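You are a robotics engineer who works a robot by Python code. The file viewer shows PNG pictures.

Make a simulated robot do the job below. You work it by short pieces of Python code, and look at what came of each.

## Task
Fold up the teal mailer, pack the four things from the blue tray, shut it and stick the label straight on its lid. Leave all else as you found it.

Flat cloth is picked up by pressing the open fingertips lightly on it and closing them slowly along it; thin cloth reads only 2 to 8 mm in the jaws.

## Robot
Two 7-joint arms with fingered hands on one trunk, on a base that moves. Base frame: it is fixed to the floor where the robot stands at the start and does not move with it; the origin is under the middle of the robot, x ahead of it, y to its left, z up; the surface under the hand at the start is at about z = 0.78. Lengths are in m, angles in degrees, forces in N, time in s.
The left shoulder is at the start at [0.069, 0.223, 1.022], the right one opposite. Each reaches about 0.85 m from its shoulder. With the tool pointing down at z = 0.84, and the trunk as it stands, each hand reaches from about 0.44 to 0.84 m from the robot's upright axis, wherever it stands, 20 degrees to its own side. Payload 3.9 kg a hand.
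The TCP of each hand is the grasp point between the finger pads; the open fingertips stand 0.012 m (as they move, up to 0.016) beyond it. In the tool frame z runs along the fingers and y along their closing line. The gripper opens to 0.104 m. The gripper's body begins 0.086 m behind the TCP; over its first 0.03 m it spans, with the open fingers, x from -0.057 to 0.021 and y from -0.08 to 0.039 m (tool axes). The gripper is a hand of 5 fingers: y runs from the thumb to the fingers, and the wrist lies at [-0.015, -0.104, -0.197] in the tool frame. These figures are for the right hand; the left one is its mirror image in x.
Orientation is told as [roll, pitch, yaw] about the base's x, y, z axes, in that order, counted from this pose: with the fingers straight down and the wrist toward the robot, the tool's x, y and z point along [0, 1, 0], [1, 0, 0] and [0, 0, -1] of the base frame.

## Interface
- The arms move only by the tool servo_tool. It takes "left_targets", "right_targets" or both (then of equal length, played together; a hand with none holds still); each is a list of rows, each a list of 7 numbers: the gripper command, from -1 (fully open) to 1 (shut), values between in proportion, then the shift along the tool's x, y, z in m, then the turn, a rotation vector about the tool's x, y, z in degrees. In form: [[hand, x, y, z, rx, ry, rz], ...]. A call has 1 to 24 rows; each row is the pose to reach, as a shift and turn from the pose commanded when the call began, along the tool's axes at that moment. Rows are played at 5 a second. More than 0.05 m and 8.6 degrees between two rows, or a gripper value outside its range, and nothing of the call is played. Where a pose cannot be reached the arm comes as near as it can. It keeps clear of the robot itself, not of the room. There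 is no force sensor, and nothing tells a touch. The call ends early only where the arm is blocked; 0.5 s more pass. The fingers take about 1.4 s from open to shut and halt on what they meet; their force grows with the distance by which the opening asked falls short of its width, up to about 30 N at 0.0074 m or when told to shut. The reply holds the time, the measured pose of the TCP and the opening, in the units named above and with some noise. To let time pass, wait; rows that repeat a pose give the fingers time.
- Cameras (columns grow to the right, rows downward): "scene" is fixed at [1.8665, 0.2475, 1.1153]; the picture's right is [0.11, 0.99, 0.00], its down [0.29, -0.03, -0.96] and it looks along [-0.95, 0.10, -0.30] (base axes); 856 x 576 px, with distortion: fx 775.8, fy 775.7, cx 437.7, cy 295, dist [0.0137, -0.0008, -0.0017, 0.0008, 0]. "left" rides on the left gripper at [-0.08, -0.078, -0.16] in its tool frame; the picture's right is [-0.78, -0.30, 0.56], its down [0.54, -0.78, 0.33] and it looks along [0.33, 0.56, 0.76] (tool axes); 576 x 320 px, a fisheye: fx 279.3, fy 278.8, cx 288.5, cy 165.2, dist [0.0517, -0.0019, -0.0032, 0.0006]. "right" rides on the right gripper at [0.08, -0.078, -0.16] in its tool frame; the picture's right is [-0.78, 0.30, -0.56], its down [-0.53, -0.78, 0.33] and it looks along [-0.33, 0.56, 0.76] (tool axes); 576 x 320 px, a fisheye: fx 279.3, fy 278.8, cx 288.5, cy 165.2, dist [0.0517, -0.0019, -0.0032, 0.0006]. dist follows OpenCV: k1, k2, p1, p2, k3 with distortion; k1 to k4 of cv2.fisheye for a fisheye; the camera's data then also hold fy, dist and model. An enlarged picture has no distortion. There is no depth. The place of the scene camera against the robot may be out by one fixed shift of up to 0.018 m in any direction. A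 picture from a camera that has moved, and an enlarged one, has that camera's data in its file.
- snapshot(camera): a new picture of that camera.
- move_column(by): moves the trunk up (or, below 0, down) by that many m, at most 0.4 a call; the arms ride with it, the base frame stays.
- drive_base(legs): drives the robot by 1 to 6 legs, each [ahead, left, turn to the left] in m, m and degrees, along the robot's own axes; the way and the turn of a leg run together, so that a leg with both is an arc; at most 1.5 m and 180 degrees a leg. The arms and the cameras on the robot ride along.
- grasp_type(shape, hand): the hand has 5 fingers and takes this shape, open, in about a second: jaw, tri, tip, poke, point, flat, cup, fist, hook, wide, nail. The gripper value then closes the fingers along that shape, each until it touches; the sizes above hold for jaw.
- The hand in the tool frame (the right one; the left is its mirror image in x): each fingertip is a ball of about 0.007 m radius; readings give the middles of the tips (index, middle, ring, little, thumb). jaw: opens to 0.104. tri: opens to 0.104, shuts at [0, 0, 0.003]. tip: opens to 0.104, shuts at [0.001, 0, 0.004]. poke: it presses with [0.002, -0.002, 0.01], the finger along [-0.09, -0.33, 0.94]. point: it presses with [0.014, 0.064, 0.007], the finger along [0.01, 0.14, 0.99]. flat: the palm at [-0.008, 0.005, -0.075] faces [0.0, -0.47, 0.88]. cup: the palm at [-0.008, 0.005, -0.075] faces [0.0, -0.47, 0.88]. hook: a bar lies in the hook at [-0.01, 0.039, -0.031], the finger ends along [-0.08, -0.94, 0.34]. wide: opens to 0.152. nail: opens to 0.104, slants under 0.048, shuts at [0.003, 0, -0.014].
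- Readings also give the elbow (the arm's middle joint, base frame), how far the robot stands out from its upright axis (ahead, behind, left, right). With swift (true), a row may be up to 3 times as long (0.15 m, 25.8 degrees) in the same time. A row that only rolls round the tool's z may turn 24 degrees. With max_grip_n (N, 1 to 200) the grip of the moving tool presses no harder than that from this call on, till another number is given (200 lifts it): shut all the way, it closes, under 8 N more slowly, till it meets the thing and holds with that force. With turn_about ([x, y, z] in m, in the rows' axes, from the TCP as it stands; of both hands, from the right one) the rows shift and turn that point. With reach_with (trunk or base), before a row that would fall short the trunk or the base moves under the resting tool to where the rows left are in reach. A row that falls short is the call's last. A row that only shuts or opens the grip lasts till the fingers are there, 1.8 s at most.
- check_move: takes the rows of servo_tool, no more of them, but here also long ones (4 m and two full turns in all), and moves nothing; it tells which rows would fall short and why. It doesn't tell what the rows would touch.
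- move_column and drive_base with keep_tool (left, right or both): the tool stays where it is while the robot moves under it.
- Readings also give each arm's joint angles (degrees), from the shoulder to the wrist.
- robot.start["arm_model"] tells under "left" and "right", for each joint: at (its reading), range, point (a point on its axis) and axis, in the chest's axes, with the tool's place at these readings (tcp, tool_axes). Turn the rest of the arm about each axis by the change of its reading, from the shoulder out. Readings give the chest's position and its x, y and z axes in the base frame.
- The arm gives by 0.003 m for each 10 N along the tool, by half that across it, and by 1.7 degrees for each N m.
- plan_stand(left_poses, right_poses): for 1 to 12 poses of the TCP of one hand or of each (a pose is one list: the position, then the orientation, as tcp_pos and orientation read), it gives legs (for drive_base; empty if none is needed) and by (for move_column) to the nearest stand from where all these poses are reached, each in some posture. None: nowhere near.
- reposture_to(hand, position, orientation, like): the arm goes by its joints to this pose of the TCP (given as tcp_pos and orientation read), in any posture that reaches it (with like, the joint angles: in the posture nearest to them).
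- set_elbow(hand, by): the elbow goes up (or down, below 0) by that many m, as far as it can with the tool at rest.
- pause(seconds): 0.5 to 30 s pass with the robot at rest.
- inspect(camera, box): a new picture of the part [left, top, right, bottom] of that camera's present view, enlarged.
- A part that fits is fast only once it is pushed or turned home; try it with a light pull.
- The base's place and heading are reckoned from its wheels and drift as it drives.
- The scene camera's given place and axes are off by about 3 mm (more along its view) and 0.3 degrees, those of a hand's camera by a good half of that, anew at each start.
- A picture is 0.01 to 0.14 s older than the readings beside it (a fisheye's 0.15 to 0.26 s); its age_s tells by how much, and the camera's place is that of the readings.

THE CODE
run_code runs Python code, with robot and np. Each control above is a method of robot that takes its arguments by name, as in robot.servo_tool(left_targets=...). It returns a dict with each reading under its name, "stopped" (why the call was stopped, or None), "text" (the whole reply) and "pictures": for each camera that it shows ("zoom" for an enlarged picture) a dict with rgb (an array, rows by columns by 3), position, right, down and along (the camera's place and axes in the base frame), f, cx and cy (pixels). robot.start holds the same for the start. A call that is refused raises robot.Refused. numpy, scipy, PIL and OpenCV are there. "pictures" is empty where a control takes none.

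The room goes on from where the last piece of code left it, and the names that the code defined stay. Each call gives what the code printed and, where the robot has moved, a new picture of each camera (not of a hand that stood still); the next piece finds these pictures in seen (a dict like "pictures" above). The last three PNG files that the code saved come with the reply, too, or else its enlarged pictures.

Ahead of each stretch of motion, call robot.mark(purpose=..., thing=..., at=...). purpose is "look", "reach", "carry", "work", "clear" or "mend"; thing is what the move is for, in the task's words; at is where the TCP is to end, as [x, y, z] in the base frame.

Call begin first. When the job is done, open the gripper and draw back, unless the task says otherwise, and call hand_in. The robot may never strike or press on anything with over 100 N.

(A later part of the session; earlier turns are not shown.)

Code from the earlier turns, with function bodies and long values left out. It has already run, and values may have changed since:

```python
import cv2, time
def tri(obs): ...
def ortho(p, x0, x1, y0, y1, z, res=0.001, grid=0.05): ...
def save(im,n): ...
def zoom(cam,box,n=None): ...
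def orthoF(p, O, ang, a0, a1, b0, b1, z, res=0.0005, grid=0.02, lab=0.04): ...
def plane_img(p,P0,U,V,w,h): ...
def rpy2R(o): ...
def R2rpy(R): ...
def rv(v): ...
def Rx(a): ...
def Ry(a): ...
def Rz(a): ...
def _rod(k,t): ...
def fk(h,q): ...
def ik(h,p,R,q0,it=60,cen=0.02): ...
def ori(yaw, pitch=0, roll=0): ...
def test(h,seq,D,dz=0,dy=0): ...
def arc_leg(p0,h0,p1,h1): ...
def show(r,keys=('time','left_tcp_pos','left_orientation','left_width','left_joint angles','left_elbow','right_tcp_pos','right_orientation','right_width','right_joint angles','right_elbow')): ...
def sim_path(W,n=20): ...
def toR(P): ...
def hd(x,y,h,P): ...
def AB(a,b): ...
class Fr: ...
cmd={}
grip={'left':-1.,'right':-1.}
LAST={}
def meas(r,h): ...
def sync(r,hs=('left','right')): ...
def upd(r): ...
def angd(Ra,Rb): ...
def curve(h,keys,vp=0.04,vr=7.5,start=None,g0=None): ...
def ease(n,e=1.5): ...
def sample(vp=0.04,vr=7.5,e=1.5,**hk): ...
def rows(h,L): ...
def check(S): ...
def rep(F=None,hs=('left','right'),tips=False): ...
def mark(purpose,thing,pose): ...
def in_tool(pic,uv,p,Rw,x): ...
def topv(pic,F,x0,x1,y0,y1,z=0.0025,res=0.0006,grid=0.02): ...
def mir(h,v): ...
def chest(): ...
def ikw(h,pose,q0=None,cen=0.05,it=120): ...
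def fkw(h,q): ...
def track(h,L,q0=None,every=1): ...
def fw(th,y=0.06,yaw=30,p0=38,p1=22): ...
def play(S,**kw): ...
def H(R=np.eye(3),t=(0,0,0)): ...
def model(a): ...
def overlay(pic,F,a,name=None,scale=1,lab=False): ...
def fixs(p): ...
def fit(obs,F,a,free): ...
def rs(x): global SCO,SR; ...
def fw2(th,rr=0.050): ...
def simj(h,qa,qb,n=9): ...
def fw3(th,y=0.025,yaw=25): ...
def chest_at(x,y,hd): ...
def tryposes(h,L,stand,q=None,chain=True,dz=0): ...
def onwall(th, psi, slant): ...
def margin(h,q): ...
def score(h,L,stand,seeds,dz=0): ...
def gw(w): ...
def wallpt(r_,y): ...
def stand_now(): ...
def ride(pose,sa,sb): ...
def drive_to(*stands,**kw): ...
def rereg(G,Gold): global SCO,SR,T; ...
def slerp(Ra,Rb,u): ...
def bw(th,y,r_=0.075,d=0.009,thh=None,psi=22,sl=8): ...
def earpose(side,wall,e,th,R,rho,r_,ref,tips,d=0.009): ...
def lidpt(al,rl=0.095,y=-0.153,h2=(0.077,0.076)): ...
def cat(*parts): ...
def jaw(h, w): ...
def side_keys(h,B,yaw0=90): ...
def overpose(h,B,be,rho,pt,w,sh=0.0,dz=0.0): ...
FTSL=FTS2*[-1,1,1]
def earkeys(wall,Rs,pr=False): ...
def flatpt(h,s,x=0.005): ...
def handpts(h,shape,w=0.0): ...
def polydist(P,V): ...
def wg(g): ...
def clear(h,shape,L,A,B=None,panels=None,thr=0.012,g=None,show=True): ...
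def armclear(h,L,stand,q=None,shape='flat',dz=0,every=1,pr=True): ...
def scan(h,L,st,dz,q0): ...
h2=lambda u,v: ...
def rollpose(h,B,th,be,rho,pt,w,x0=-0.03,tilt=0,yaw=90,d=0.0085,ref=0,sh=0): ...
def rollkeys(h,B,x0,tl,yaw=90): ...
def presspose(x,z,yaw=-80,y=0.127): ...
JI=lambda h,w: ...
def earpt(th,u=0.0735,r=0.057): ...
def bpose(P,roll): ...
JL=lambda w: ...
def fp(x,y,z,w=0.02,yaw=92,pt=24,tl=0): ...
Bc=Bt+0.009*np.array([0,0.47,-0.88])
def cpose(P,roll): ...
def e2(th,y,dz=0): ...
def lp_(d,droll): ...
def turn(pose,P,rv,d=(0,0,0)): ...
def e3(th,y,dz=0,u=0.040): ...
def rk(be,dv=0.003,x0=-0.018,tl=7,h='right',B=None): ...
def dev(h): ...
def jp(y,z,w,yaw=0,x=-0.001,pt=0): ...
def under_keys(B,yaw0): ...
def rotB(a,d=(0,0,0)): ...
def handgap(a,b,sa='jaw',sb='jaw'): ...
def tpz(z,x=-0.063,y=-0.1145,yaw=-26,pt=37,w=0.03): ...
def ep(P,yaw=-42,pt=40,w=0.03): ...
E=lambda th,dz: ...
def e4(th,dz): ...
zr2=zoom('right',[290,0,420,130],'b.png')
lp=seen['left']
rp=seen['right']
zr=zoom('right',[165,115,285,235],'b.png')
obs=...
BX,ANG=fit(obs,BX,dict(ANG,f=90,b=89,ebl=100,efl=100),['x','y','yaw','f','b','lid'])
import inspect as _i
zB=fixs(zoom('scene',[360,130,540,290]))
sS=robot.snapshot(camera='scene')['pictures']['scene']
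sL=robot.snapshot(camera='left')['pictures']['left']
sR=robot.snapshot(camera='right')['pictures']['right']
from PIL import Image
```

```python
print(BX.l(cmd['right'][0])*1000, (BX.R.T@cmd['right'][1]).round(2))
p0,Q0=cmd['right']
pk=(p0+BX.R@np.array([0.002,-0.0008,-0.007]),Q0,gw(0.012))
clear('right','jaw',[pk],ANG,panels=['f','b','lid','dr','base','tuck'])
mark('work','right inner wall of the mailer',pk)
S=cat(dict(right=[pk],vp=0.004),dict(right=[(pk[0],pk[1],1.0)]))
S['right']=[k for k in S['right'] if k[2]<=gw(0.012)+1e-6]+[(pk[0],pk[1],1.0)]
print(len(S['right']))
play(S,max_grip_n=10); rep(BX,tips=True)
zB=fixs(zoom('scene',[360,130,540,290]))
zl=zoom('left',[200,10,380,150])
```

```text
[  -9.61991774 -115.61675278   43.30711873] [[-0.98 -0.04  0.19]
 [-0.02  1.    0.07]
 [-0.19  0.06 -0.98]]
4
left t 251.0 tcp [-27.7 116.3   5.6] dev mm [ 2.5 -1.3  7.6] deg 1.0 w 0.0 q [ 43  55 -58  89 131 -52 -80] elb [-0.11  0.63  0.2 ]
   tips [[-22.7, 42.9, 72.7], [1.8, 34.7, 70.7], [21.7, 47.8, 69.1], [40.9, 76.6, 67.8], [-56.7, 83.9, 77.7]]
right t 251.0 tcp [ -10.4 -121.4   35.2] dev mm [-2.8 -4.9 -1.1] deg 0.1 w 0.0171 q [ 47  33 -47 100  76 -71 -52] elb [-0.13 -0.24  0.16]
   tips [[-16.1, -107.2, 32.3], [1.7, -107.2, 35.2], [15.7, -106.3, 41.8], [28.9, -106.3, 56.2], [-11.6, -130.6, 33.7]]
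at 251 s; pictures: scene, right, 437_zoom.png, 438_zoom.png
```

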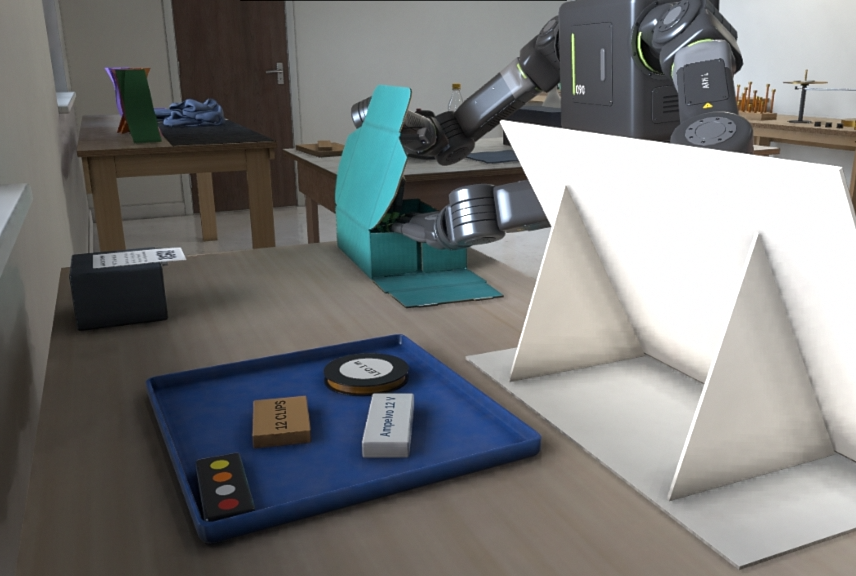

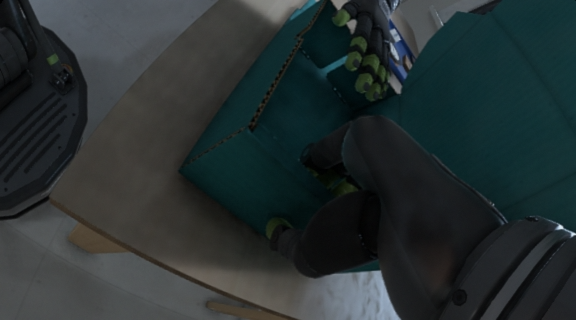

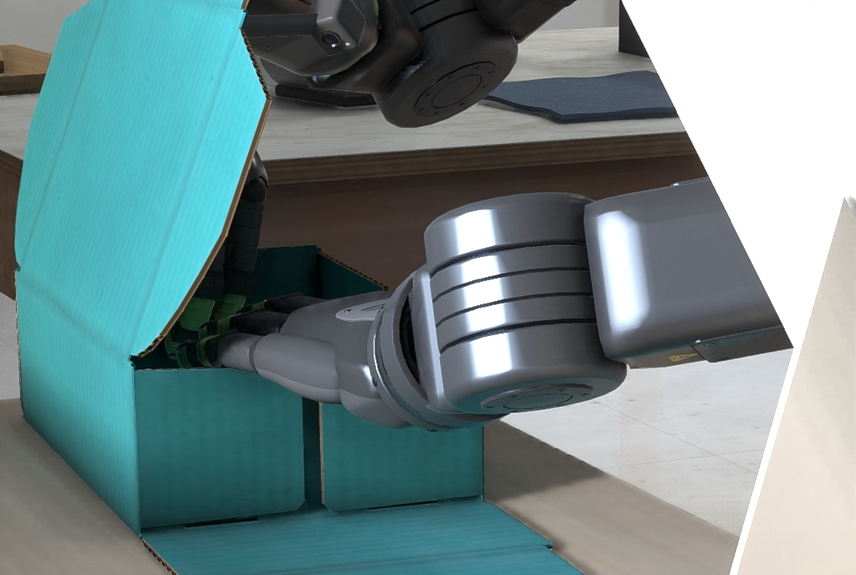

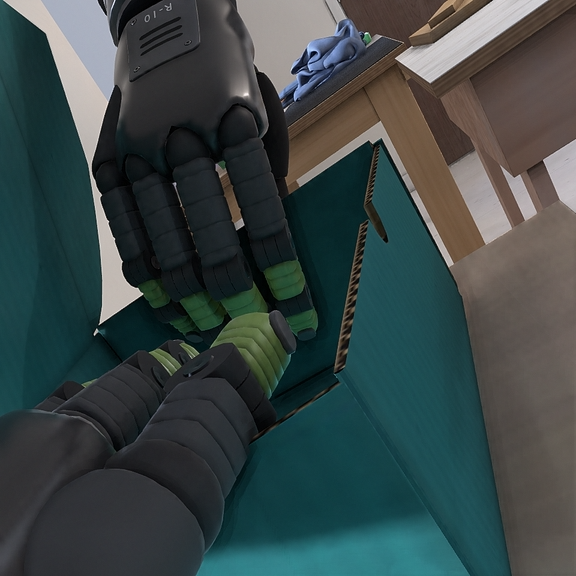

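```python
play(dict(right=[(*cmd['right'],1.0)]),max_grip_n=200); rep(BX,tips=True)
print(LAST['text'])
zB=fixs(zoom('scene',[360,130,540,290]))
zr=zoom('right',[160,60,400,260])
```

```text
left t 252.2 tcp [-26.9 115.7   6.4] dev mm [ 3.3 -1.9  8.4] deg 0.8 w 0.0 q [ 43  55 -58  90 131 -52 -80] elb [-0.11  0.63  0.2 ]
   tips [[-22.3, 42.3, 73.6], [2.2, 34.1, 71.7], [22.0, 47.2, 70.2], [41.3, 76.0, 68.9], [-57.3, 84.4, 77.6]]
right t 252.2 tcp [ -11.4 -119.1   37. ] dev mm [-3.7 -2.6  0.7] deg 0.2 w 0.0101 q [ 47  33 -47 100  76 -71 -52] elb [-0.13 -0.24  0.16]
   tips [[-16.0, -108.8, 33.6], [-0.3, -108.0, 36.9], [14.9, -106.5, 43.0], [28.6, -106.6, 58.1], [-10.5, -126.1, 36.0]]
time: 252.2
left_tcp_pos: [0.6764, 0.3796, 0.7869]
left_orientation: [-6.5, -28.1, -154.3]
left_width: 0.0
left_shape: flat
left_fingertips: [[-0.0129, 0.0959, -0.0237], [0.0102, 0.1064, -0.0185], [0.0318, 0.0979, -0.0238], [0.0551, 0.0758, -0.0369], [-0.0416, 0.0552, -0.0468]]
left_joint angles: [42.6, 55.1, -57.6, 89.5, 131.1, -51.5, -80.0]
left_elbow: [0.9254, 0.7108, 0.9831]
right_tcp_pos: [0.4526, 0.307, 0.8175]
right_orientation: [-11.1, -3.5, 16.4]
right_width: 0.0101
right_shape: jaw
right_fingertips: [[0.0049, 0.0102, 0.0031], [-0.0111, 0.0106, 0.0029], [-0.0272, 0.0119, 0.0], [-0.0436, 0.0122, -0.0122], [-0.0005, -0.0071, 0.0007]]
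right_joint angles: [47.0, 32.6, -47.1, 99.7, 76.4, -71.1, -51.7]
right_elbow: [0.0925, 0.4652, 0.9361]
right joints allow a turn about the tool's z of: [150.0, -150.0]
trunk travel left (down, up): [-0.25, 0.141]
robot x, y, heading: [0.4225, 0.7721, -78.2]
stands out: [0.514, 0.393, 0.558, 0.466]
chest position: [0.4186, 0.7816, 1.1355]
chest axes: [[0.2082, -0.9754, -0.0721], [0.978, 0.2087, 0.0001], [0.0149, -0.0705, 0.9974]]
at 252 s; pictures: scene, right, 441_zoom.png, 442_zoom.png
```

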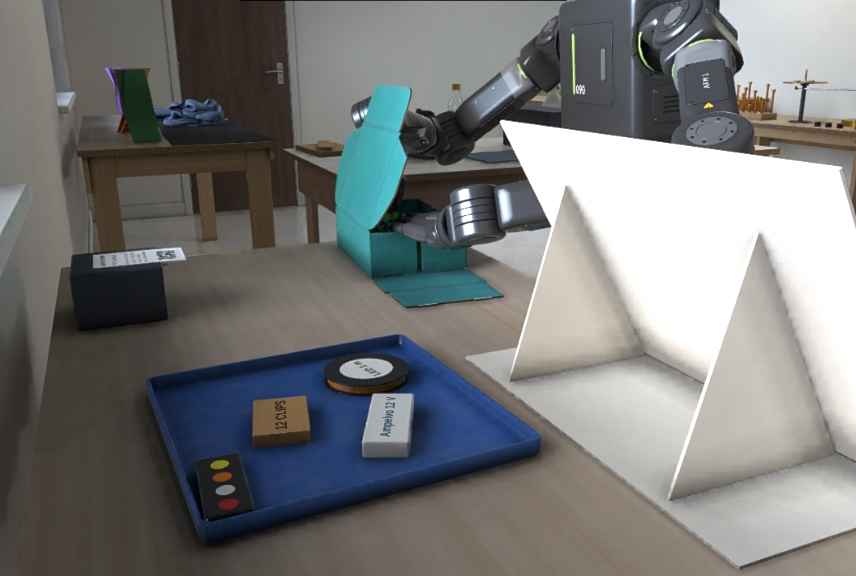

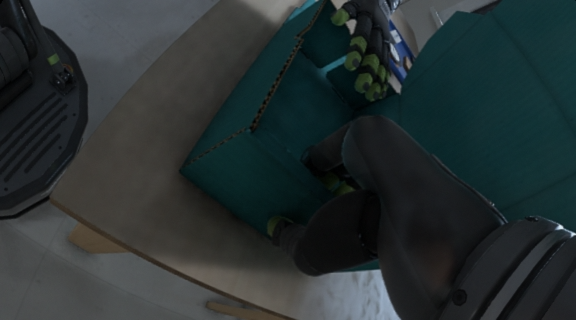

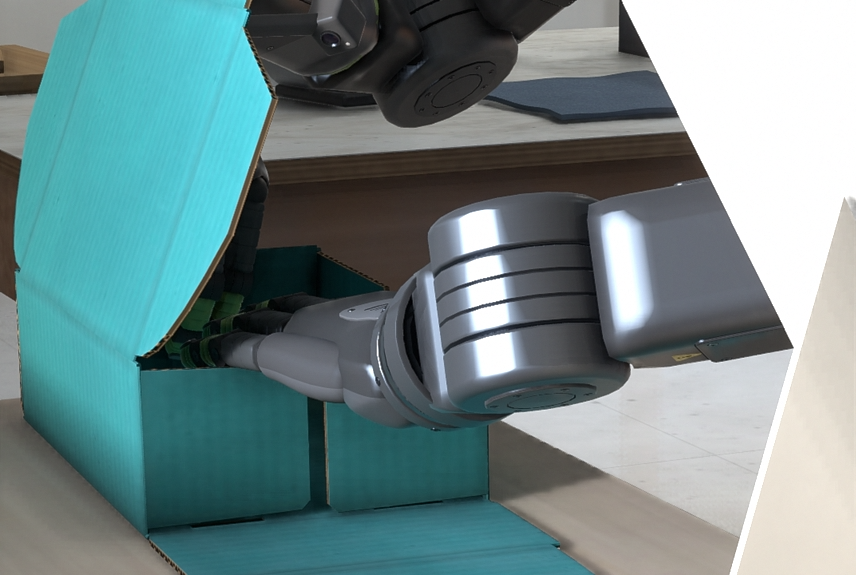

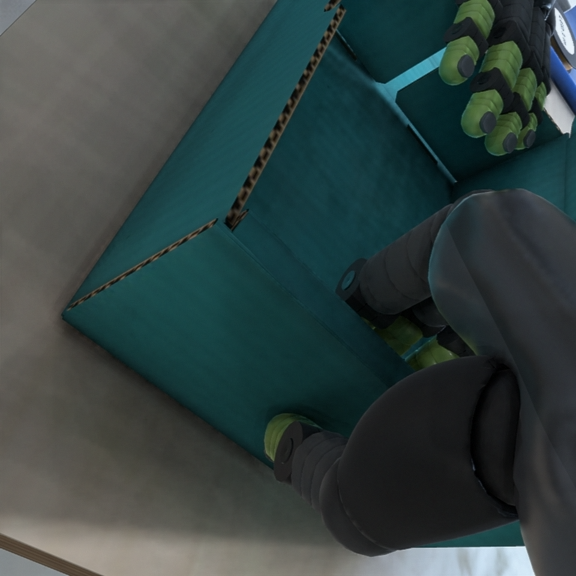

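```python
print('Bc',Bc, 'FTSL',FTSL)
sR=seen['right']
# refit the box from the scene zoom and right camera zoom
obs=[(zB,(147,536),'b',3),(zB,(139,360),'b',2),(zB,(490,496),'f',0),(zB,(22,416),'b',0),(zB,(17,269),'b',1),(zr,(63,316),'sr',0),(zr,(229,224),'f',2),(zr,(344,9),'f',1)]
BX2,A2=fit(obs,BX,ANG,['x','y','yaw','f','b'])
overlay(zB,BX2,A2,'o1.png');overlay(zr,BX2,A2,'o2.png',1.5)
```

```text
Bc [ 0.05495768  0.05790155 -0.06292584] FTSL [[-0.012   0.0957 -0.0236]
 [ 0.0092  0.1058 -0.0202]
 [ 0.032   0.0974 -0.024 ]
 [ 0.0551  0.0763 -0.0354]
 [-0.039   0.0566 -0.0459]]
fit {'x': -7.0, 'y': -12.7, 'yaw': -0.0, 'f': 13.4, 'b': -2.1} -> {'f': 103.2, 'b': 87.5} T [0.1405 0.1623] -3.5 res [  0.7  -4.6  -0.9  -1.   -2.2  -1.1   4.   -4.1   0.5  -2.7  -9.6   3.5
   0.7  14.7  32.3 -32.8]
at 252 s; pictures: o1.png, o2.png
```

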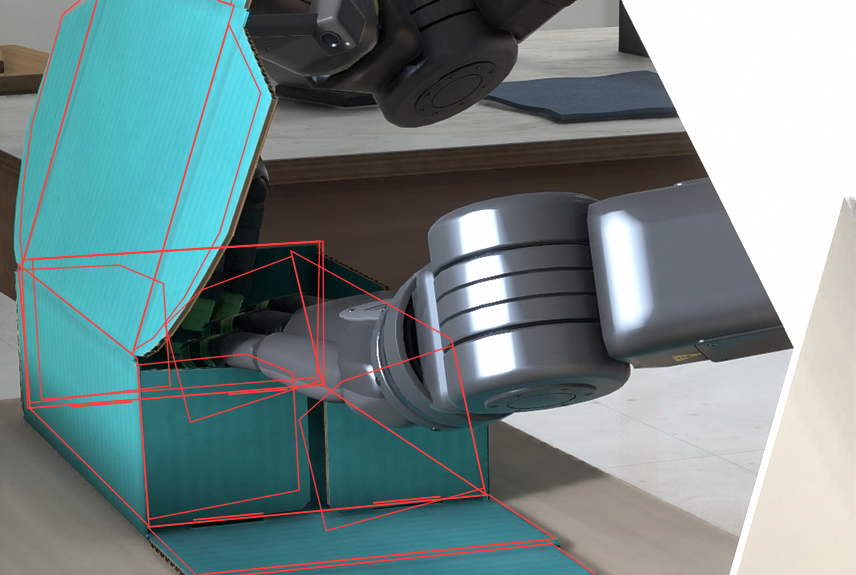

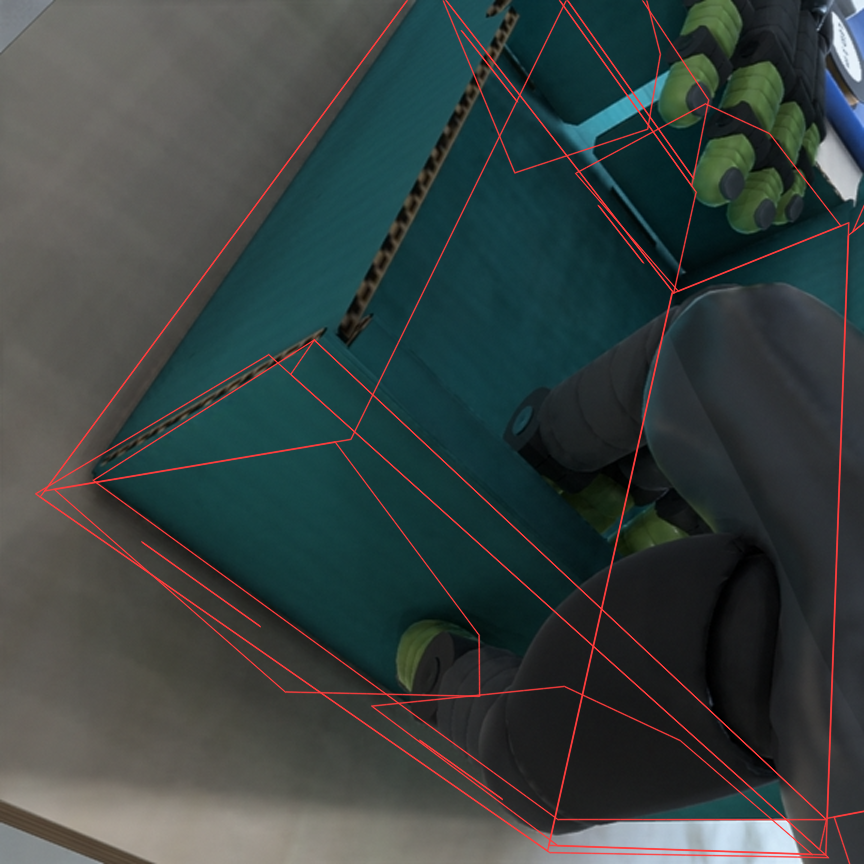

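```python
obs=[(zB,(147,536),'b',3),(zB,(139,360),'b',2),(zB,(490,496),'f',0),(zB,(22,416),'b',0),(zB,(17,269),'b',1),(zr,(63,316),'sr',0),(zr,(229,224),'f',2),(zr,(341,12),'f',(1,2))]
BX2,A2=fit(obs,BX,ANG,['x','y','yaw','f','b'])
overlay(zB,BX2,A2,'o1.png');overlay(zr,BX2,A2,'o2.png',1.5)
rep(BX2,tips=True)
```

```text
fit {'x': -1.9, 'y': -0.8, 'yaw': 0.7, 'f': 1.1, 'b': -0.4} -> {'f': 90.9, 'b': 89.2} T [0.1462 0.1739] -2.8 res [ 0.5 -1.   1.   1.7 -1.5  1.9  0.5 -0.7 -0.9 -0.3 -0.  -0.7 -0.5  0.6
  0.1]
left t 252.2 tcp [-23.6 116.8   6.4] dev mm [ 3.3 -1.9  8.4] deg 0.8 w 0.0 q [ 43  55 -58  90 131 -52 -80] elb [-0.11  0.63  0.2 ]
   tips [[-19.8, 43.4, 73.6], [4.5, 34.9, 71.7], [24.6, 47.7, 70.2], [44.2, 76.3, 68.9], [-54.4, 85.9, 77.6]]
right t 252.2 tcp [ -10.8 -118.1   37. ] dev mm [-3.8 -2.6  0.7] deg 0.2 w 0.0101 q [ 47  33 -47 100  76 -71 -52] elb [-0.13 -0.24  0.16]
   tips [[-15.3, -107.8, 33.6], [0.3, -107.2, 36.9], [15.6, -105.9, 43.0], [29.3, -106.1, 58.1], [-10.0, -125.2, 36.0]]
at 252 s; pictures: o1.png, o2.png
```

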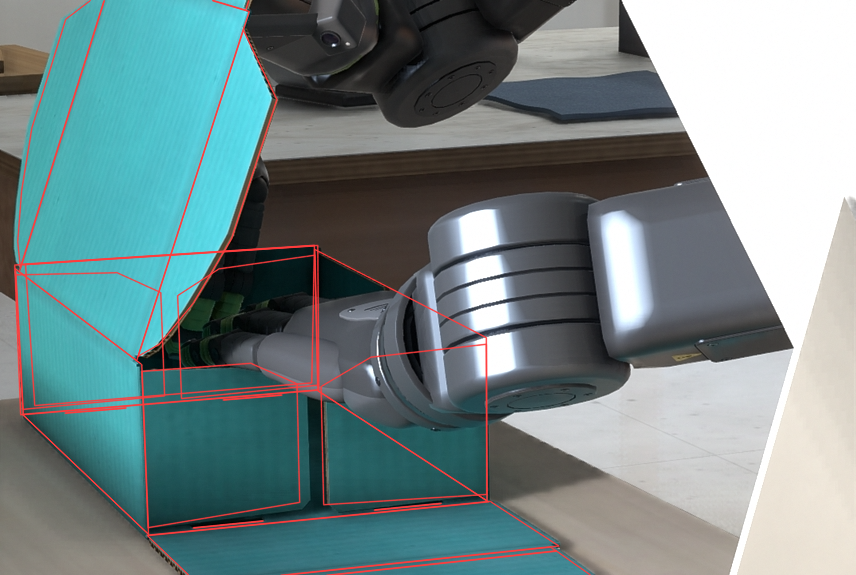

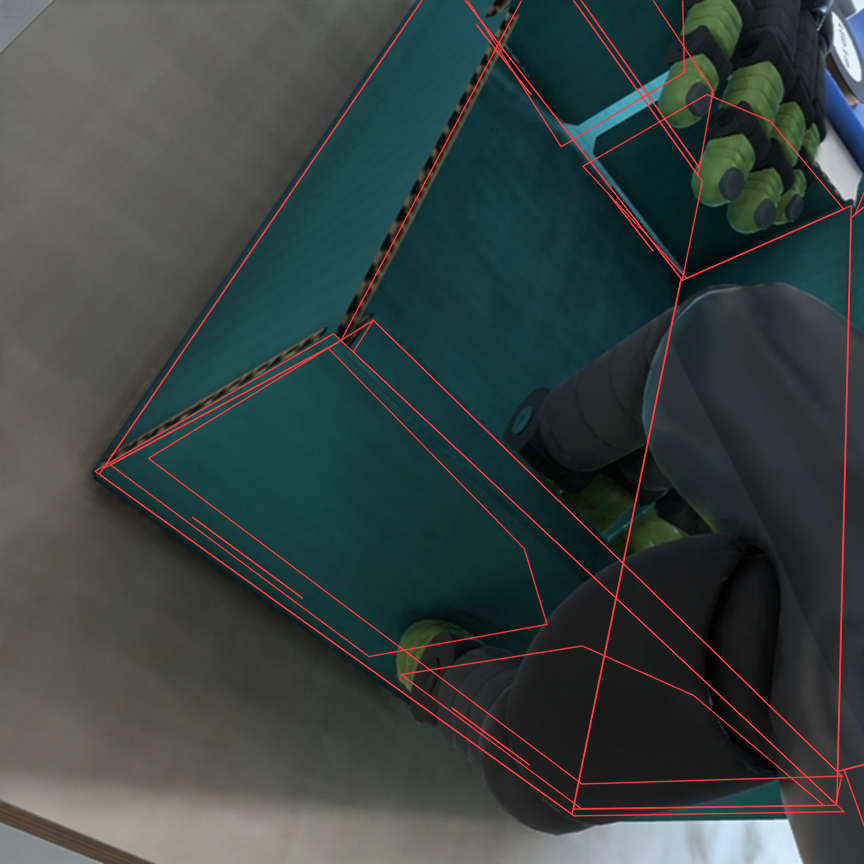

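```python
BX=BX2;ANG=A2;ANG['rr']=85;ANG['ir']=95
def lpress(z,x=-0.064,y=-0.1165,yaw=-83,pt=20,ro=-15,P=Bc): return BX.pose([x,y,z+0.009],ori(yaw,pt,ro),P)
rp=(*meas(LAST,'right'),gw(0.010))
for yaw,pt,ro in ((-83,20,-15),(-83,28,-15),(-70,20,-15),(-60,20,-10),(-45,20,-10),(-30,20,-10),(-60,28,-10)):
    k=lpress(0.079,yaw=yaw,pt=pt,ro=ro)
    q,e,a,W=ikw('left',k)
    print((yaw,pt,ro),'gap',handgap(k,rp,'flat','jaw'),q.round(0),'e %.3f'%e,'m',round(margin('left',q)),'tips',(BX.l(k[0]+(FTSL*[1,1,1])@k[1].T)*1000).round(0).tolist())
    clear('left','flat',[k],ANG,thr=0.006)
print(np.array(LAST['left_fingertips']))
```

```text
(-83, 20, -15) gap (21, 'fing', 'fing') [ 60.  38. -85. 112.  87. -30. -15.] e 0.000 m 32 tips [[-128.0, -174.0, 82.0], [-107.0, -182.0, 77.0], [-86.0, -170.0, 72.0], [-66.0, -144.0, 69.0], [-158.0, -133.0, 96.0]]
  0 ['f-fing -4', 'efr-fing -5', 'sr-fing -8', 'rr-fing -8', 'ir-fing -8']
(-83, 28, -15) gap (23, 'fing', 'fing') [ 56.  39. -85. 110.  94. -22. -26.] e 0.000 m 34 tips [[-126.0, -176.0, 89.0], [-104.0, -184.0, 85.0], [-84.0, -172.0, 79.0], [-64.0, -146.0, 73.0], [-157.0, -135.0, 97.0]]
  0 ['f-fing -6', 'efr-fing -3', 'sr-fing -6', 'rr-fing -9', 'ir-fing -9']
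(-70, 20, -15) gap (24, 'fing', 'thumb') [ 52.  37. -80. 118.  51. -33.  21.] e 0.000 m 26 tips [[-114.0, -187.0, 82.0], [-91.0, -190.0, 77.0], [-73.0, -174.0, 72.0], [-59.0, -143.0, 69.0], [-152.0, -153.0, 96.0]]
  0 ['f-fing -5', 'efr-fing -4', 'sr-fing -6', 'rr-fing -9', 'ir-fing -9']
(-60, 20, -10) gap (19, 'fing', 'thumb') [ 36.  30. -67. 122.  29. -47.  27.] e 0.000 m 22 tips [[-100.0, -194.0, 76.0], [-77.0, -193.0, 73.0], [-62.0, -173.0, 69.0], [-53.0, -141.0, 69.0], [-144.0, -168.0, 88.0]]
  0 ['f-fing -5', 'efr-fing -4', 'sr-fing -6', 'rr-fing -10', 'ir-fing -10']
(-45, 20, -10) gap (12, 'fing', 'thumb') [ 21.  17. -58. 123.   7. -61.  32.] e 0.000 m 21 tips [[-79.0, -201.0, 76.0], [-57.0, -193.0, 73.0], [-47.0, -171.0, 69.0], [-47.0, -138.0, 69.0], [-128.0, -187.0, 88.0]]
  0 ['f-fing -6', 'efr-fing -4', 'sr-fing -7', 'rr-fing -10', 'ir-fing -8']
(-30, 20, -10) gap (0, 'fing', 'thumb') [  6.   1. -51. 121. -14. -66.  30.] e 0.000 m 23 tips [[-57.0, -202.0, 76.0], [-37.0, -189.0, 73.0], [-34.0, -165.0, 69.0], [-43.0, -133.0, 69.0], [-108.0, -201.0, 88.0]]
  0 ['f-fing -6', 'efr-fing -4', 'sr-fing -9', 'rr-fing -9', 'ir-fing -5']
(-60, 28, -10) gap (17, 'fing', 'thumb') [ 23.  26. -57. 120.  27. -40.  15.] e 0.000 m 24 tips [[-98.0, -196.0, 83.0], [-74.0, -194.0, 81.0], [-59.0, -175.0, 76.0], [-52.0, -143.0, 73.0], [-143.0, -170.0, 89.0]]
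  0 ['f-fing -7', 'efr-fing -4', 'sr-fing -6', 'rr-fing -11', 'ir-fing -9']
[[-0.0129  0.0959 -0.0237]
 [ 0.0102  0.1064 -0.0185]
 [ 0.0318  0.0979 -0.0238]
 [ 0.0551  0.0758 -0.0369]
 [-0.0416  0.0552 -0.0468]]
at 252 s; pictures: none, as the robot has not moved
```

```python
p0,Q0=cmd['left']
PR=tpz(0.086,-0.060,-0.1145,-30,43)
K1=(p0+BX.R@np.array([-0.012,0,0.035]),Q0)
K2=(BX.w([-0.085,0.03,0.075]),BX.R@ori(-60,36,-2))
K3=(BX.w([-0.115,-0.05,0.105]),BX.R@ori(-40,42,0))
S=sample(left=[K1,K2,K3],vp=0.035)
print(len(S['left']))
clear('left','flat',S['left'],ANG,thr=0.008)
print([handgap(k[:2],rp,'flat','jaw')[0] for k in S['left']], handgap((*K3,-1),rp,'jaw','jaw'))
clear('left','jaw',[(*K3,-1)],ANG,thr=0.02)
q,_=armclear('left',S['left'],stand_now(),every=3)
sv=dict(cmd);sg=dict(grip);cmd['left']=K3;grip['left']=-1
S2=sample(left=[tpz(0.105,-0.068,-0.108,-30,43),PR],vp=0.025)
cmd.update(sv);grip.update(sg)
print(BX.l(PR[0]),len(S2['left']),[handgap(k,rp)[0] for k in S2['left']]);clear('left','jaw',S2['left'],ANG,thr=0.008)
armclear('left',S2['left'],stand_now(),q=q,shape='jaw',every=3)
```

```text
9
  0 ['efl-thumb 6', 'ebl-fing 0']
[109, 111, 105, 90, 70, 57, 50, 48, 48] (35, 'fing', 'palm')
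  0 [ 41.  56. -56.  91. 130. -51. -79.] err 0.000 m 33 elb [-0.12  0.63  0.21] wr [0.13 0.48 0.14] sign 91 table 94
  3 [ 36.  65. -57. 117. 119. -21. -60.] err 0.000 m 27 elb [-0.16  0.66  0.23] wr [0.04 0.44 0.17] sign 158 table 128
  6 [  84.   52. -124.  136.  141.   45.  -71.] err 0.000 m 7 elb [-0.04  0.61  0.3 ] wr [-0.07  0.34  0.18] sign 174 table 229
  8 [  75.   40. -118.  140.  146.   69.  -81.] err 0.000 m 4 elb [-0.01  0.56  0.26] wr [-0.11  0.28  0.18] sign 142 table 180
[-0.08179667 -0.11461739  0.07392145] 7 [31, 25, 19, 15, 13, 6, 4]
  6 ['f-thumb 8', 'efr-fing 6', 'sr-fing 1', 'rr-fing -1', 'ir-fing 0']
  0 [  73.   39. -115.  139.  147.   71.  -83.] err 0.000 m 4 elb [-0.01  0.55  0.25] wr [-0.12  0.27  0.18] sign 140 table 174
  3 [  65.   29. -107.  133.  150.   79.  -88.] err 0.000 m 10 elb [-0.    0.5   0.21] wr [-0.12  0.22  0.17] sign 150 table 143
  6 [  58.   24. -102.  125.  147.   78.  -90.] err 0.000 m 16 elb [-0.02  0.48  0.17] wr [-0.11  0.19  0.15] sign 162 table 112
at 252 s; pictures: none, as the robot has not moved
```

```python
K3=(BX.w([-0.115,-0.045,0.10]),BX.R@ori(-42,40,0))
S=sample(left=[K1,K2,K3],vp=0.04)
if check(S):
    mark('reach','top of the right wall of the mailer',tpz(0.09,-0.062,-0.1135,-28,43))
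    play(S)
    upd(robot.grasp_type(shape='jaw',hand='left'));grip['left']=-1
    rep(BX)
    zB=fixs(zoom('scene',[360,130,540,290]))
```

```text
check(8 rows): every row is in reach
left t 256.6 tcp [-116.9  -47.7  100.6] dev mm [-1.9 -2.7  0.6] deg 0.3 w 0.1 q [  2  26 -39 140   2 -45  17] elb [-0.25  0.51  0.05]
right t 256.6 tcp [ -10.9 -117.7   36.8] dev mm [-3.9 -2.2  0.5] deg 0.3 w 0.01 q [ 47  33 -47 100  76 -71 -51] elb [-0.13 -0.24  0.15]
at 257 s; pictures: scene, left, 447_zoom.png
```

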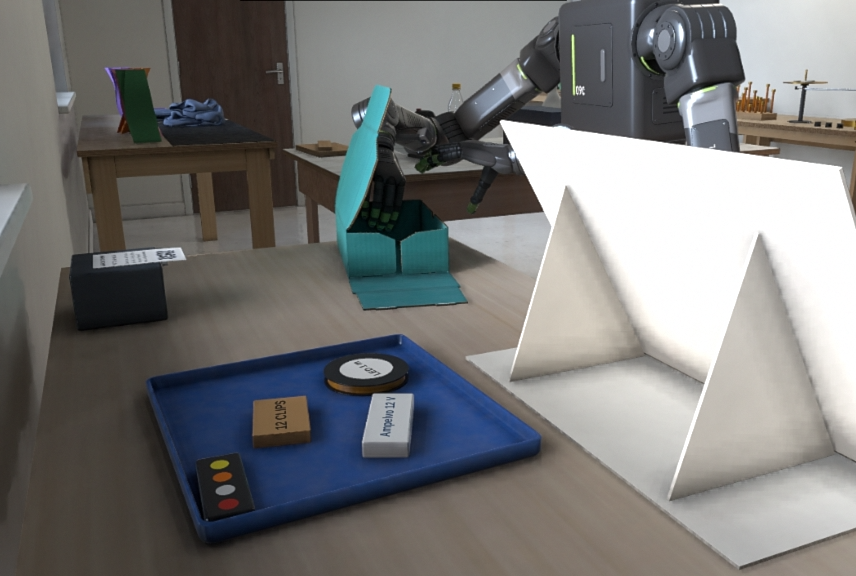

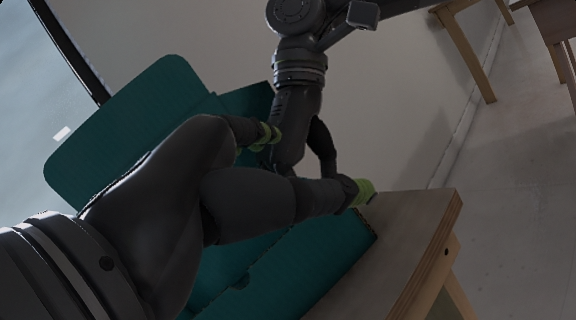

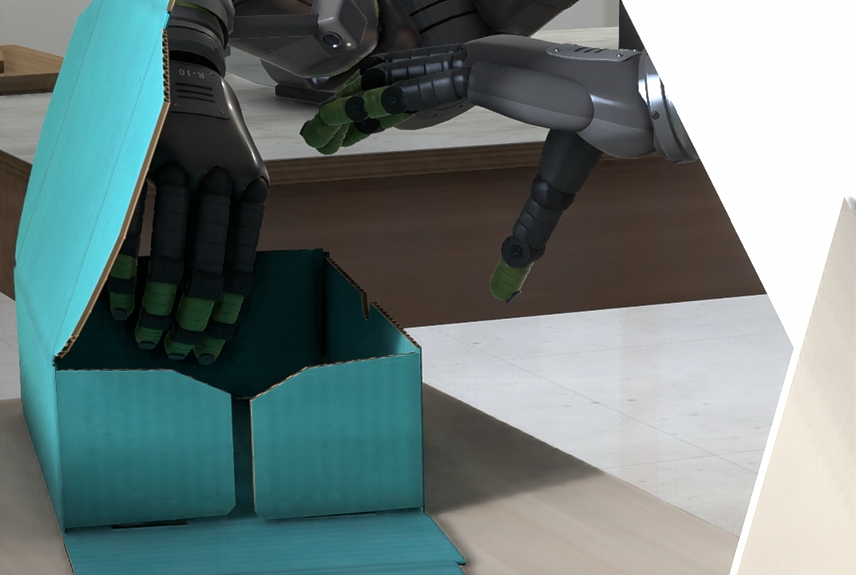

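```python
zr=zoom('right',[160,40,400,260]); rep(BX,['right'],tips=True)
z2=fixs(zoom('scene',[365,190,455,260]))
```

```text
right t 256.6 tcp [ -10.9 -117.7   36.8] dev mm [-3.9 -2.2  0.5] deg 0.3 w 0.01 q [ 47  33 -47 100  76 -71 -51] elb [-0.13 -0.24  0.15]
   tips [[-15.2, -104.4, 33.6], [0.3, -106.8, 36.8], [14.8, -107.5, 43.5], [27.6, -109.3, 58.5], [-11.9, -124.2, 36.5]]
at 257 s; pictures: 449_zoom.png, 450_zoom.png
```

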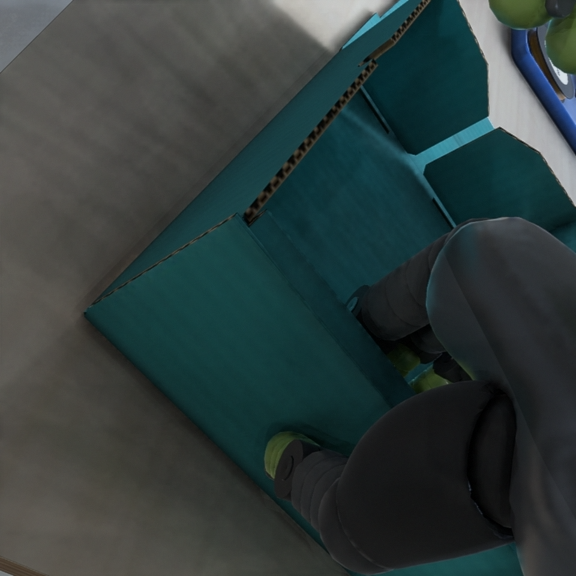

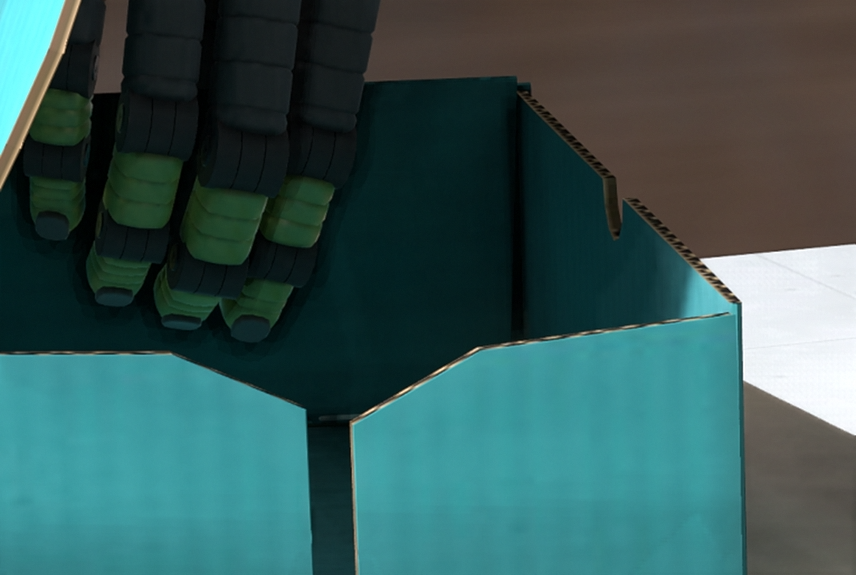

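```python
obs=[(zB,(66,531),'b',3),(zB,(57,359),'b',2),(zB,(425,511),'f',0),(zB,(421,349),'f',1),(zB,(17,269),'b',1),(zr,(85,313),'sr',0),(zr,(247,219),'f',2),(zr,(374,63),'f',(1,2)),(zB,(326,254),'f',2)]
BX2,A2=fit(obs,BX,ANG,['x','y','yaw','f','b'])
overlay(zB,BX2,A2,'o1.png')
z3=fixs(zoom('scene',[388,228,418,248]))
def bright(p,g=0.5,n='b.png',sc=1):
    im=(255*(p['rgb']/255.)**g).astype(np.uint8); im=cv2.resize(im,None,fx=sc,fy=sc,interpolation=cv2.INTER_CUBIC); save(im,n); return im
im=bright(z3,0.5,'b1.png')
pz=dict(z3);pz['rgb']=im;overlay(pz,BX2,A2,'b2.png')
```

```text
fit {'x': 15.2, 'y': -1.9, 'yaw': -8.8, 'f': -0.1, 'b': -0.2} -> {'f': 90.8, 'b': 89.0} T [0.1613 0.1713] -11.6 res [ 0.3  0.3  0.4  1.4 -0.8  0.6  0.3 -1.1 -0.5 -2.7  0.4 -1.1 -0.8  0.3
 -0.3 -0.4 -0.8]
at 257 s; pictures: o1.png, b1.png, b2.png
```

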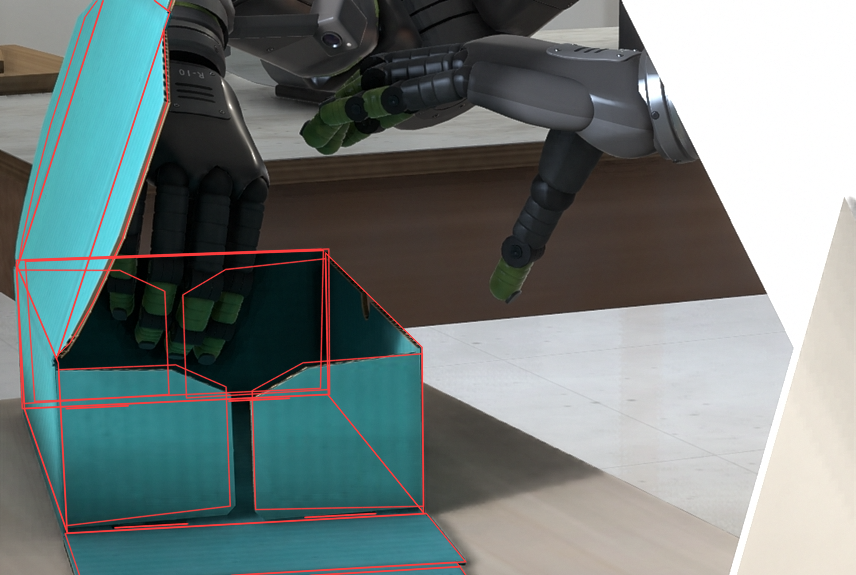

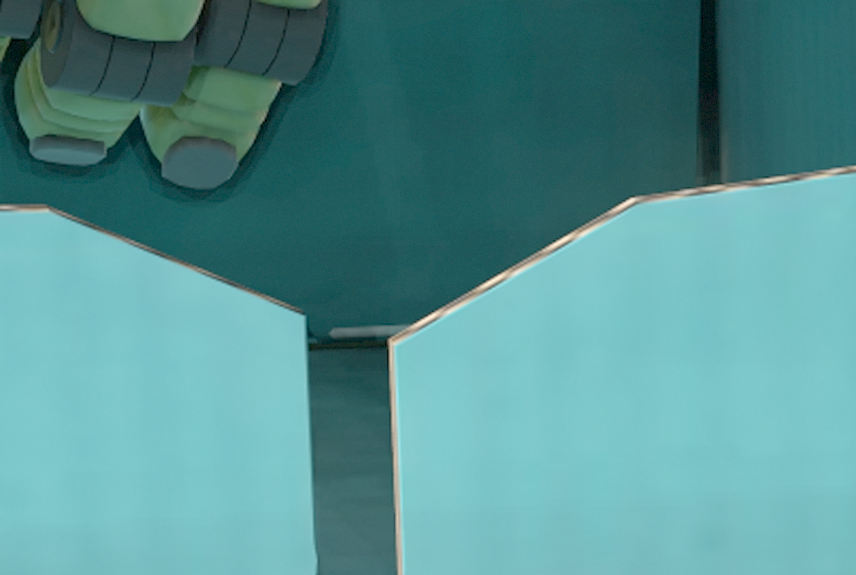

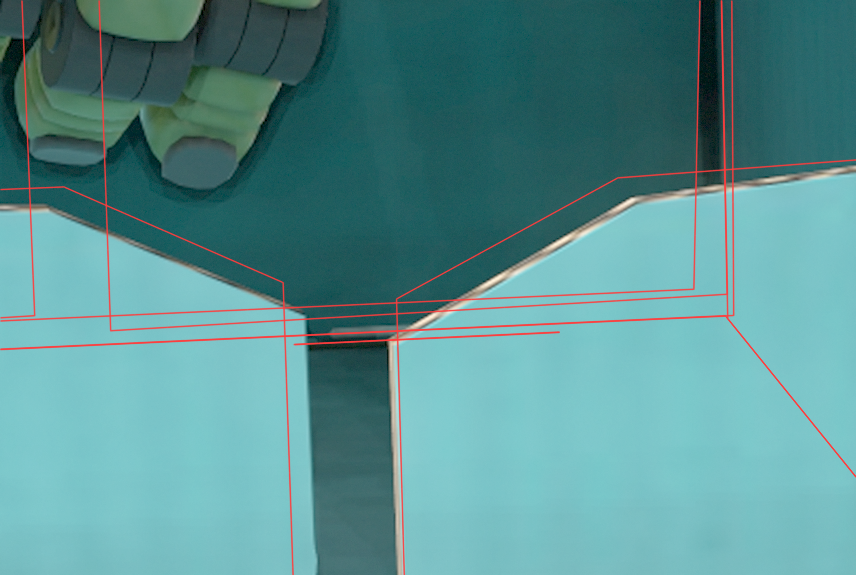

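```python
BX=BX2;ANG=A2;ANG['efl']=90;ANG['ebl']=90
rep(BX,tips=True)
rp=(*meas(LAST,'right'),gw(0.010))
PR=tpz(0.088,-0.061,-0.1125,-26,43)
S2=sample(left=[tpz(0.108,-0.066,-0.103,-28,42),PR],vp=0.03)
print(len(S2['left']),[handgap(k,rp) for k in S2['left']]);clear('left','jaw',S2['left'],ANG,thr=0.008)
armclear('left',S2['left'],stand_now(),shape='jaw',every=3);check(S2)
```

```text
left t 256.6 tcp [-123.6  -65.4  100.6] dev mm [-1.5 -2.9  0.6] deg 0.3 w 0.1 q [  2  26 -39 140   2 -45  17] elb [-0.25  0.51  0.05]
   tips [[-85.9, -97.6, 138.9], [-75.4, -84.2, 137.1], [-68.5, -68.9, 141.9], [-71.2, -45.3, 154.3], [-161.1, -53.9, 64.1]]
right t 256.6 tcp [  -8.1 -118.5   36.8] dev mm [-3.5 -2.7  0.5] deg 0.3 w 0.01 q [ 47  33 -47 100  76 -71 -51] elb [-0.13 -0.24  0.15]
   tips [[-14.4, -106.0, 33.6], [1.3, -106.0, 36.8], [15.7, -104.5, 43.5], [28.6, -104.3, 58.5], [-8.1, -125.0, 36.5]]
7 [(34, 'fing', 'palm'), (30, 'fing', 'palm'), (26, 'fing', 'palm'), (21, 'fing', 'fing'), (16, 'fing', 'fing'), (11, 'fing', 'fing'), (7, 'fing', 'fing')]
  6 ['sr-fing 3', 'rr-fing 1', 'ir-fing 1']
  0 [  2.  26. -38. 140.   2. -44.  18.] err 0.000 m 4 elb [-0.26  0.52  0.05] wr [-0.11  0.29  0.18] sign 276 table 999
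  3 [  3.  18. -40. 135.  -5. -45.  18.] err 0.000 m 8 elb [-0.25  0.47  0.04] wr [-0.1   0.25  0.18] sign 293 table 999
  6 [ -0.  11. -42. 128. -16. -40.  19.] err 0.000 m 16 elb [-0.28  0.43  0.03] wr [-0.1   0.22  0.15] sign 332 table 999
check(7 rows): every row is in reach
at 257 s; pictures: scene
```

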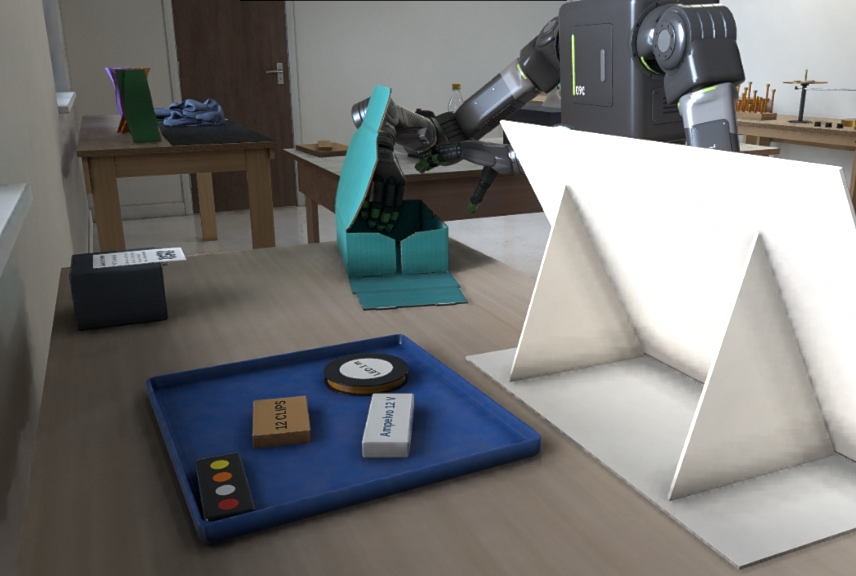

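```python
PR=tpz(0.086,-0.060,-0.1108,-26,43)
S2=sample(left=[tpz(0.108,-0.066,-0.102,-28,42),PR],vp=0.03)
play(S2);rep(BX,tips=True)
z2=fixs(zoom('scene',[365,190,455,260]));z3=fixs(zoom('scene',[388,228,418,248]));bright(z3,0.5,'b1.png');save(z2['rgb'],'b2.png');zr=zoom('right',[160,40,400,260],'b3.png')
```

```text
left t 258.6 tcp [ -82.2 -113.6   73.7] dev mm [-0.5 -1.2 -0.2] deg 0.2 w 0.0327 q [ -1  10 -42 128 -15 -39  18] elb [-0.28  0.43  0.03]
   tips [[-68.7, -126.6, 86.2], [-60.9, -112.0, 85.8], [-55.3, -96.4, 87.8], [-54.4, -78.8, 100.0], [-95.6, -107.6, 57.5]]
right t 258.6 tcp [  -8.3 -118.9   35.9] dev mm [-3.6 -3.2 -0.4] deg 0.5 w 0.0089 q [ 47  33 -47 100  76 -71 -51] elb [-0.13 -0.24  0.15]
   tips [[-19.7, -108.4, 31.4], [-0.1, -106.2, 35.7], [16.8, -104.2, 41.5], [28.5, -105.0, 57.6], [-8.4, -124.7, 33.8]]
at 259 s; pictures: scene, left, b1.png, b2.png, b3.png
```

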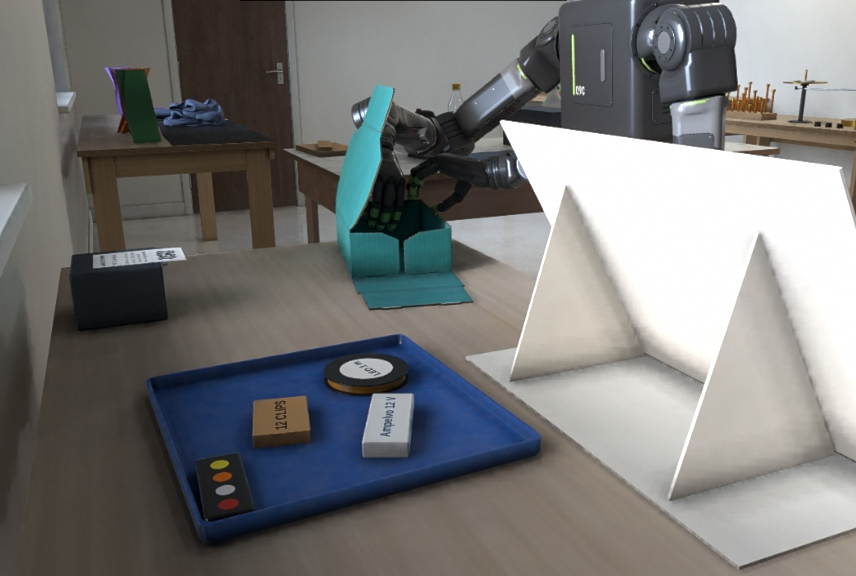

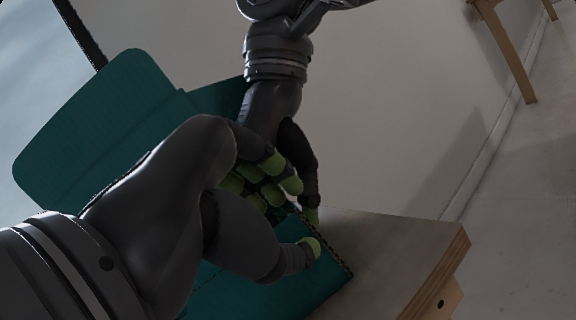

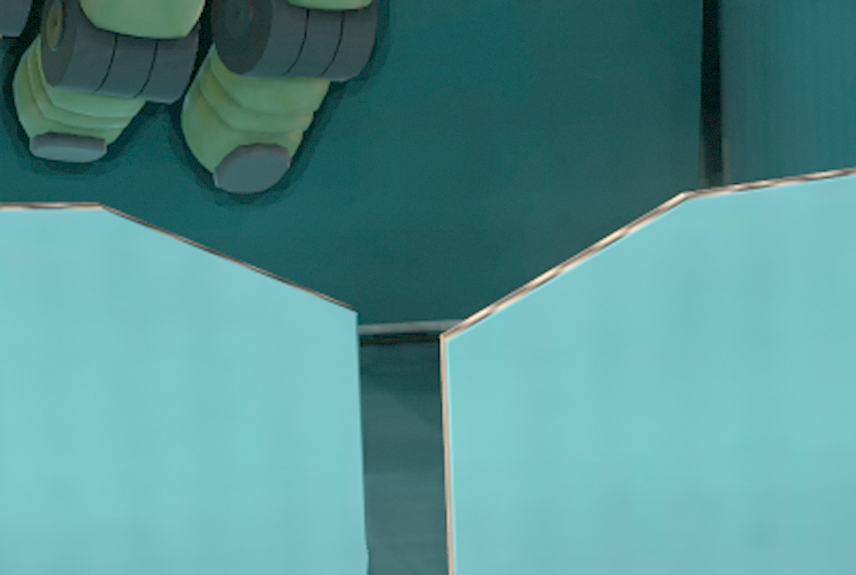

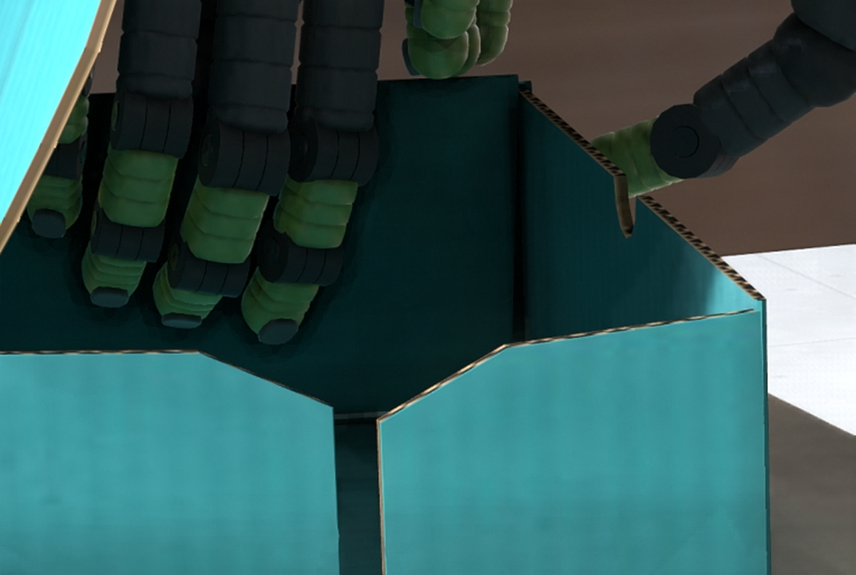

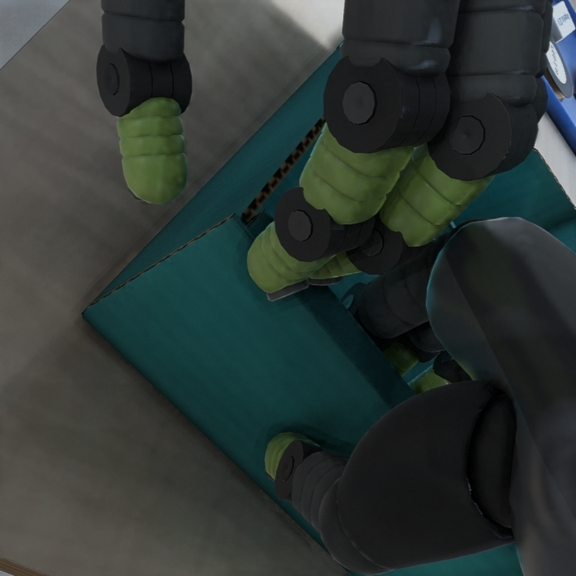

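```python
PR=tpz(0.076,-0.060,-0.1112,-26,43)
p0,Q0=cmd['right']
mark('work','top of the right wall of the mailer',PR)
S2=sample(left=[PR],right=[(p0+np.array([0,0,-0.004]),Q0,1.0)],vp=0.005)
play(S2);rep(BX,tips=True)
z2=fixs(zoom('scene',[365,190,455,260]));z3=fixs(zoom('scene',[388,228,418,248]));bright(z3,0.5,'b1.png');save(z2['rgb'],'b2.png');zr=zoom('right',[160,40,400,260],'b3.png')
```

```text
left t 259.8 tcp [ -84.5 -113.1   71.5] dev mm [-2.8 -0.3  7.6] deg 1.2 w 0.032 q [ -2  10 -41 127 -16 -36  18] elb [-0.28  0.43  0.02]
   tips [[-70.8, -125.8, 84.0], [-60.1, -112.8, 86.5], [-57.2, -96.7, 87.4], [-57.4, -78.6, 97.3], [-97.2, -106.9, 52.3]]
right t 259.8 tcp [  -8.6 -118.8   33.8] dev mm [-3.9 -3.1  1.5] deg 0.4 w 0.009 q [ 47  33 -47 100  76 -71 -52] elb [-0.13 -0.24  0.15]
   tips [[-18.4, -106.4, 29.5], [0.5, -106.1, 33.6], [16.3, -104.0, 40.4], [27.7, -104.4, 55.2], [-7.1, -124.5, 31.9]]
at 260 s; pictures: scene, left, b1.png, b2.png, b3.png
```

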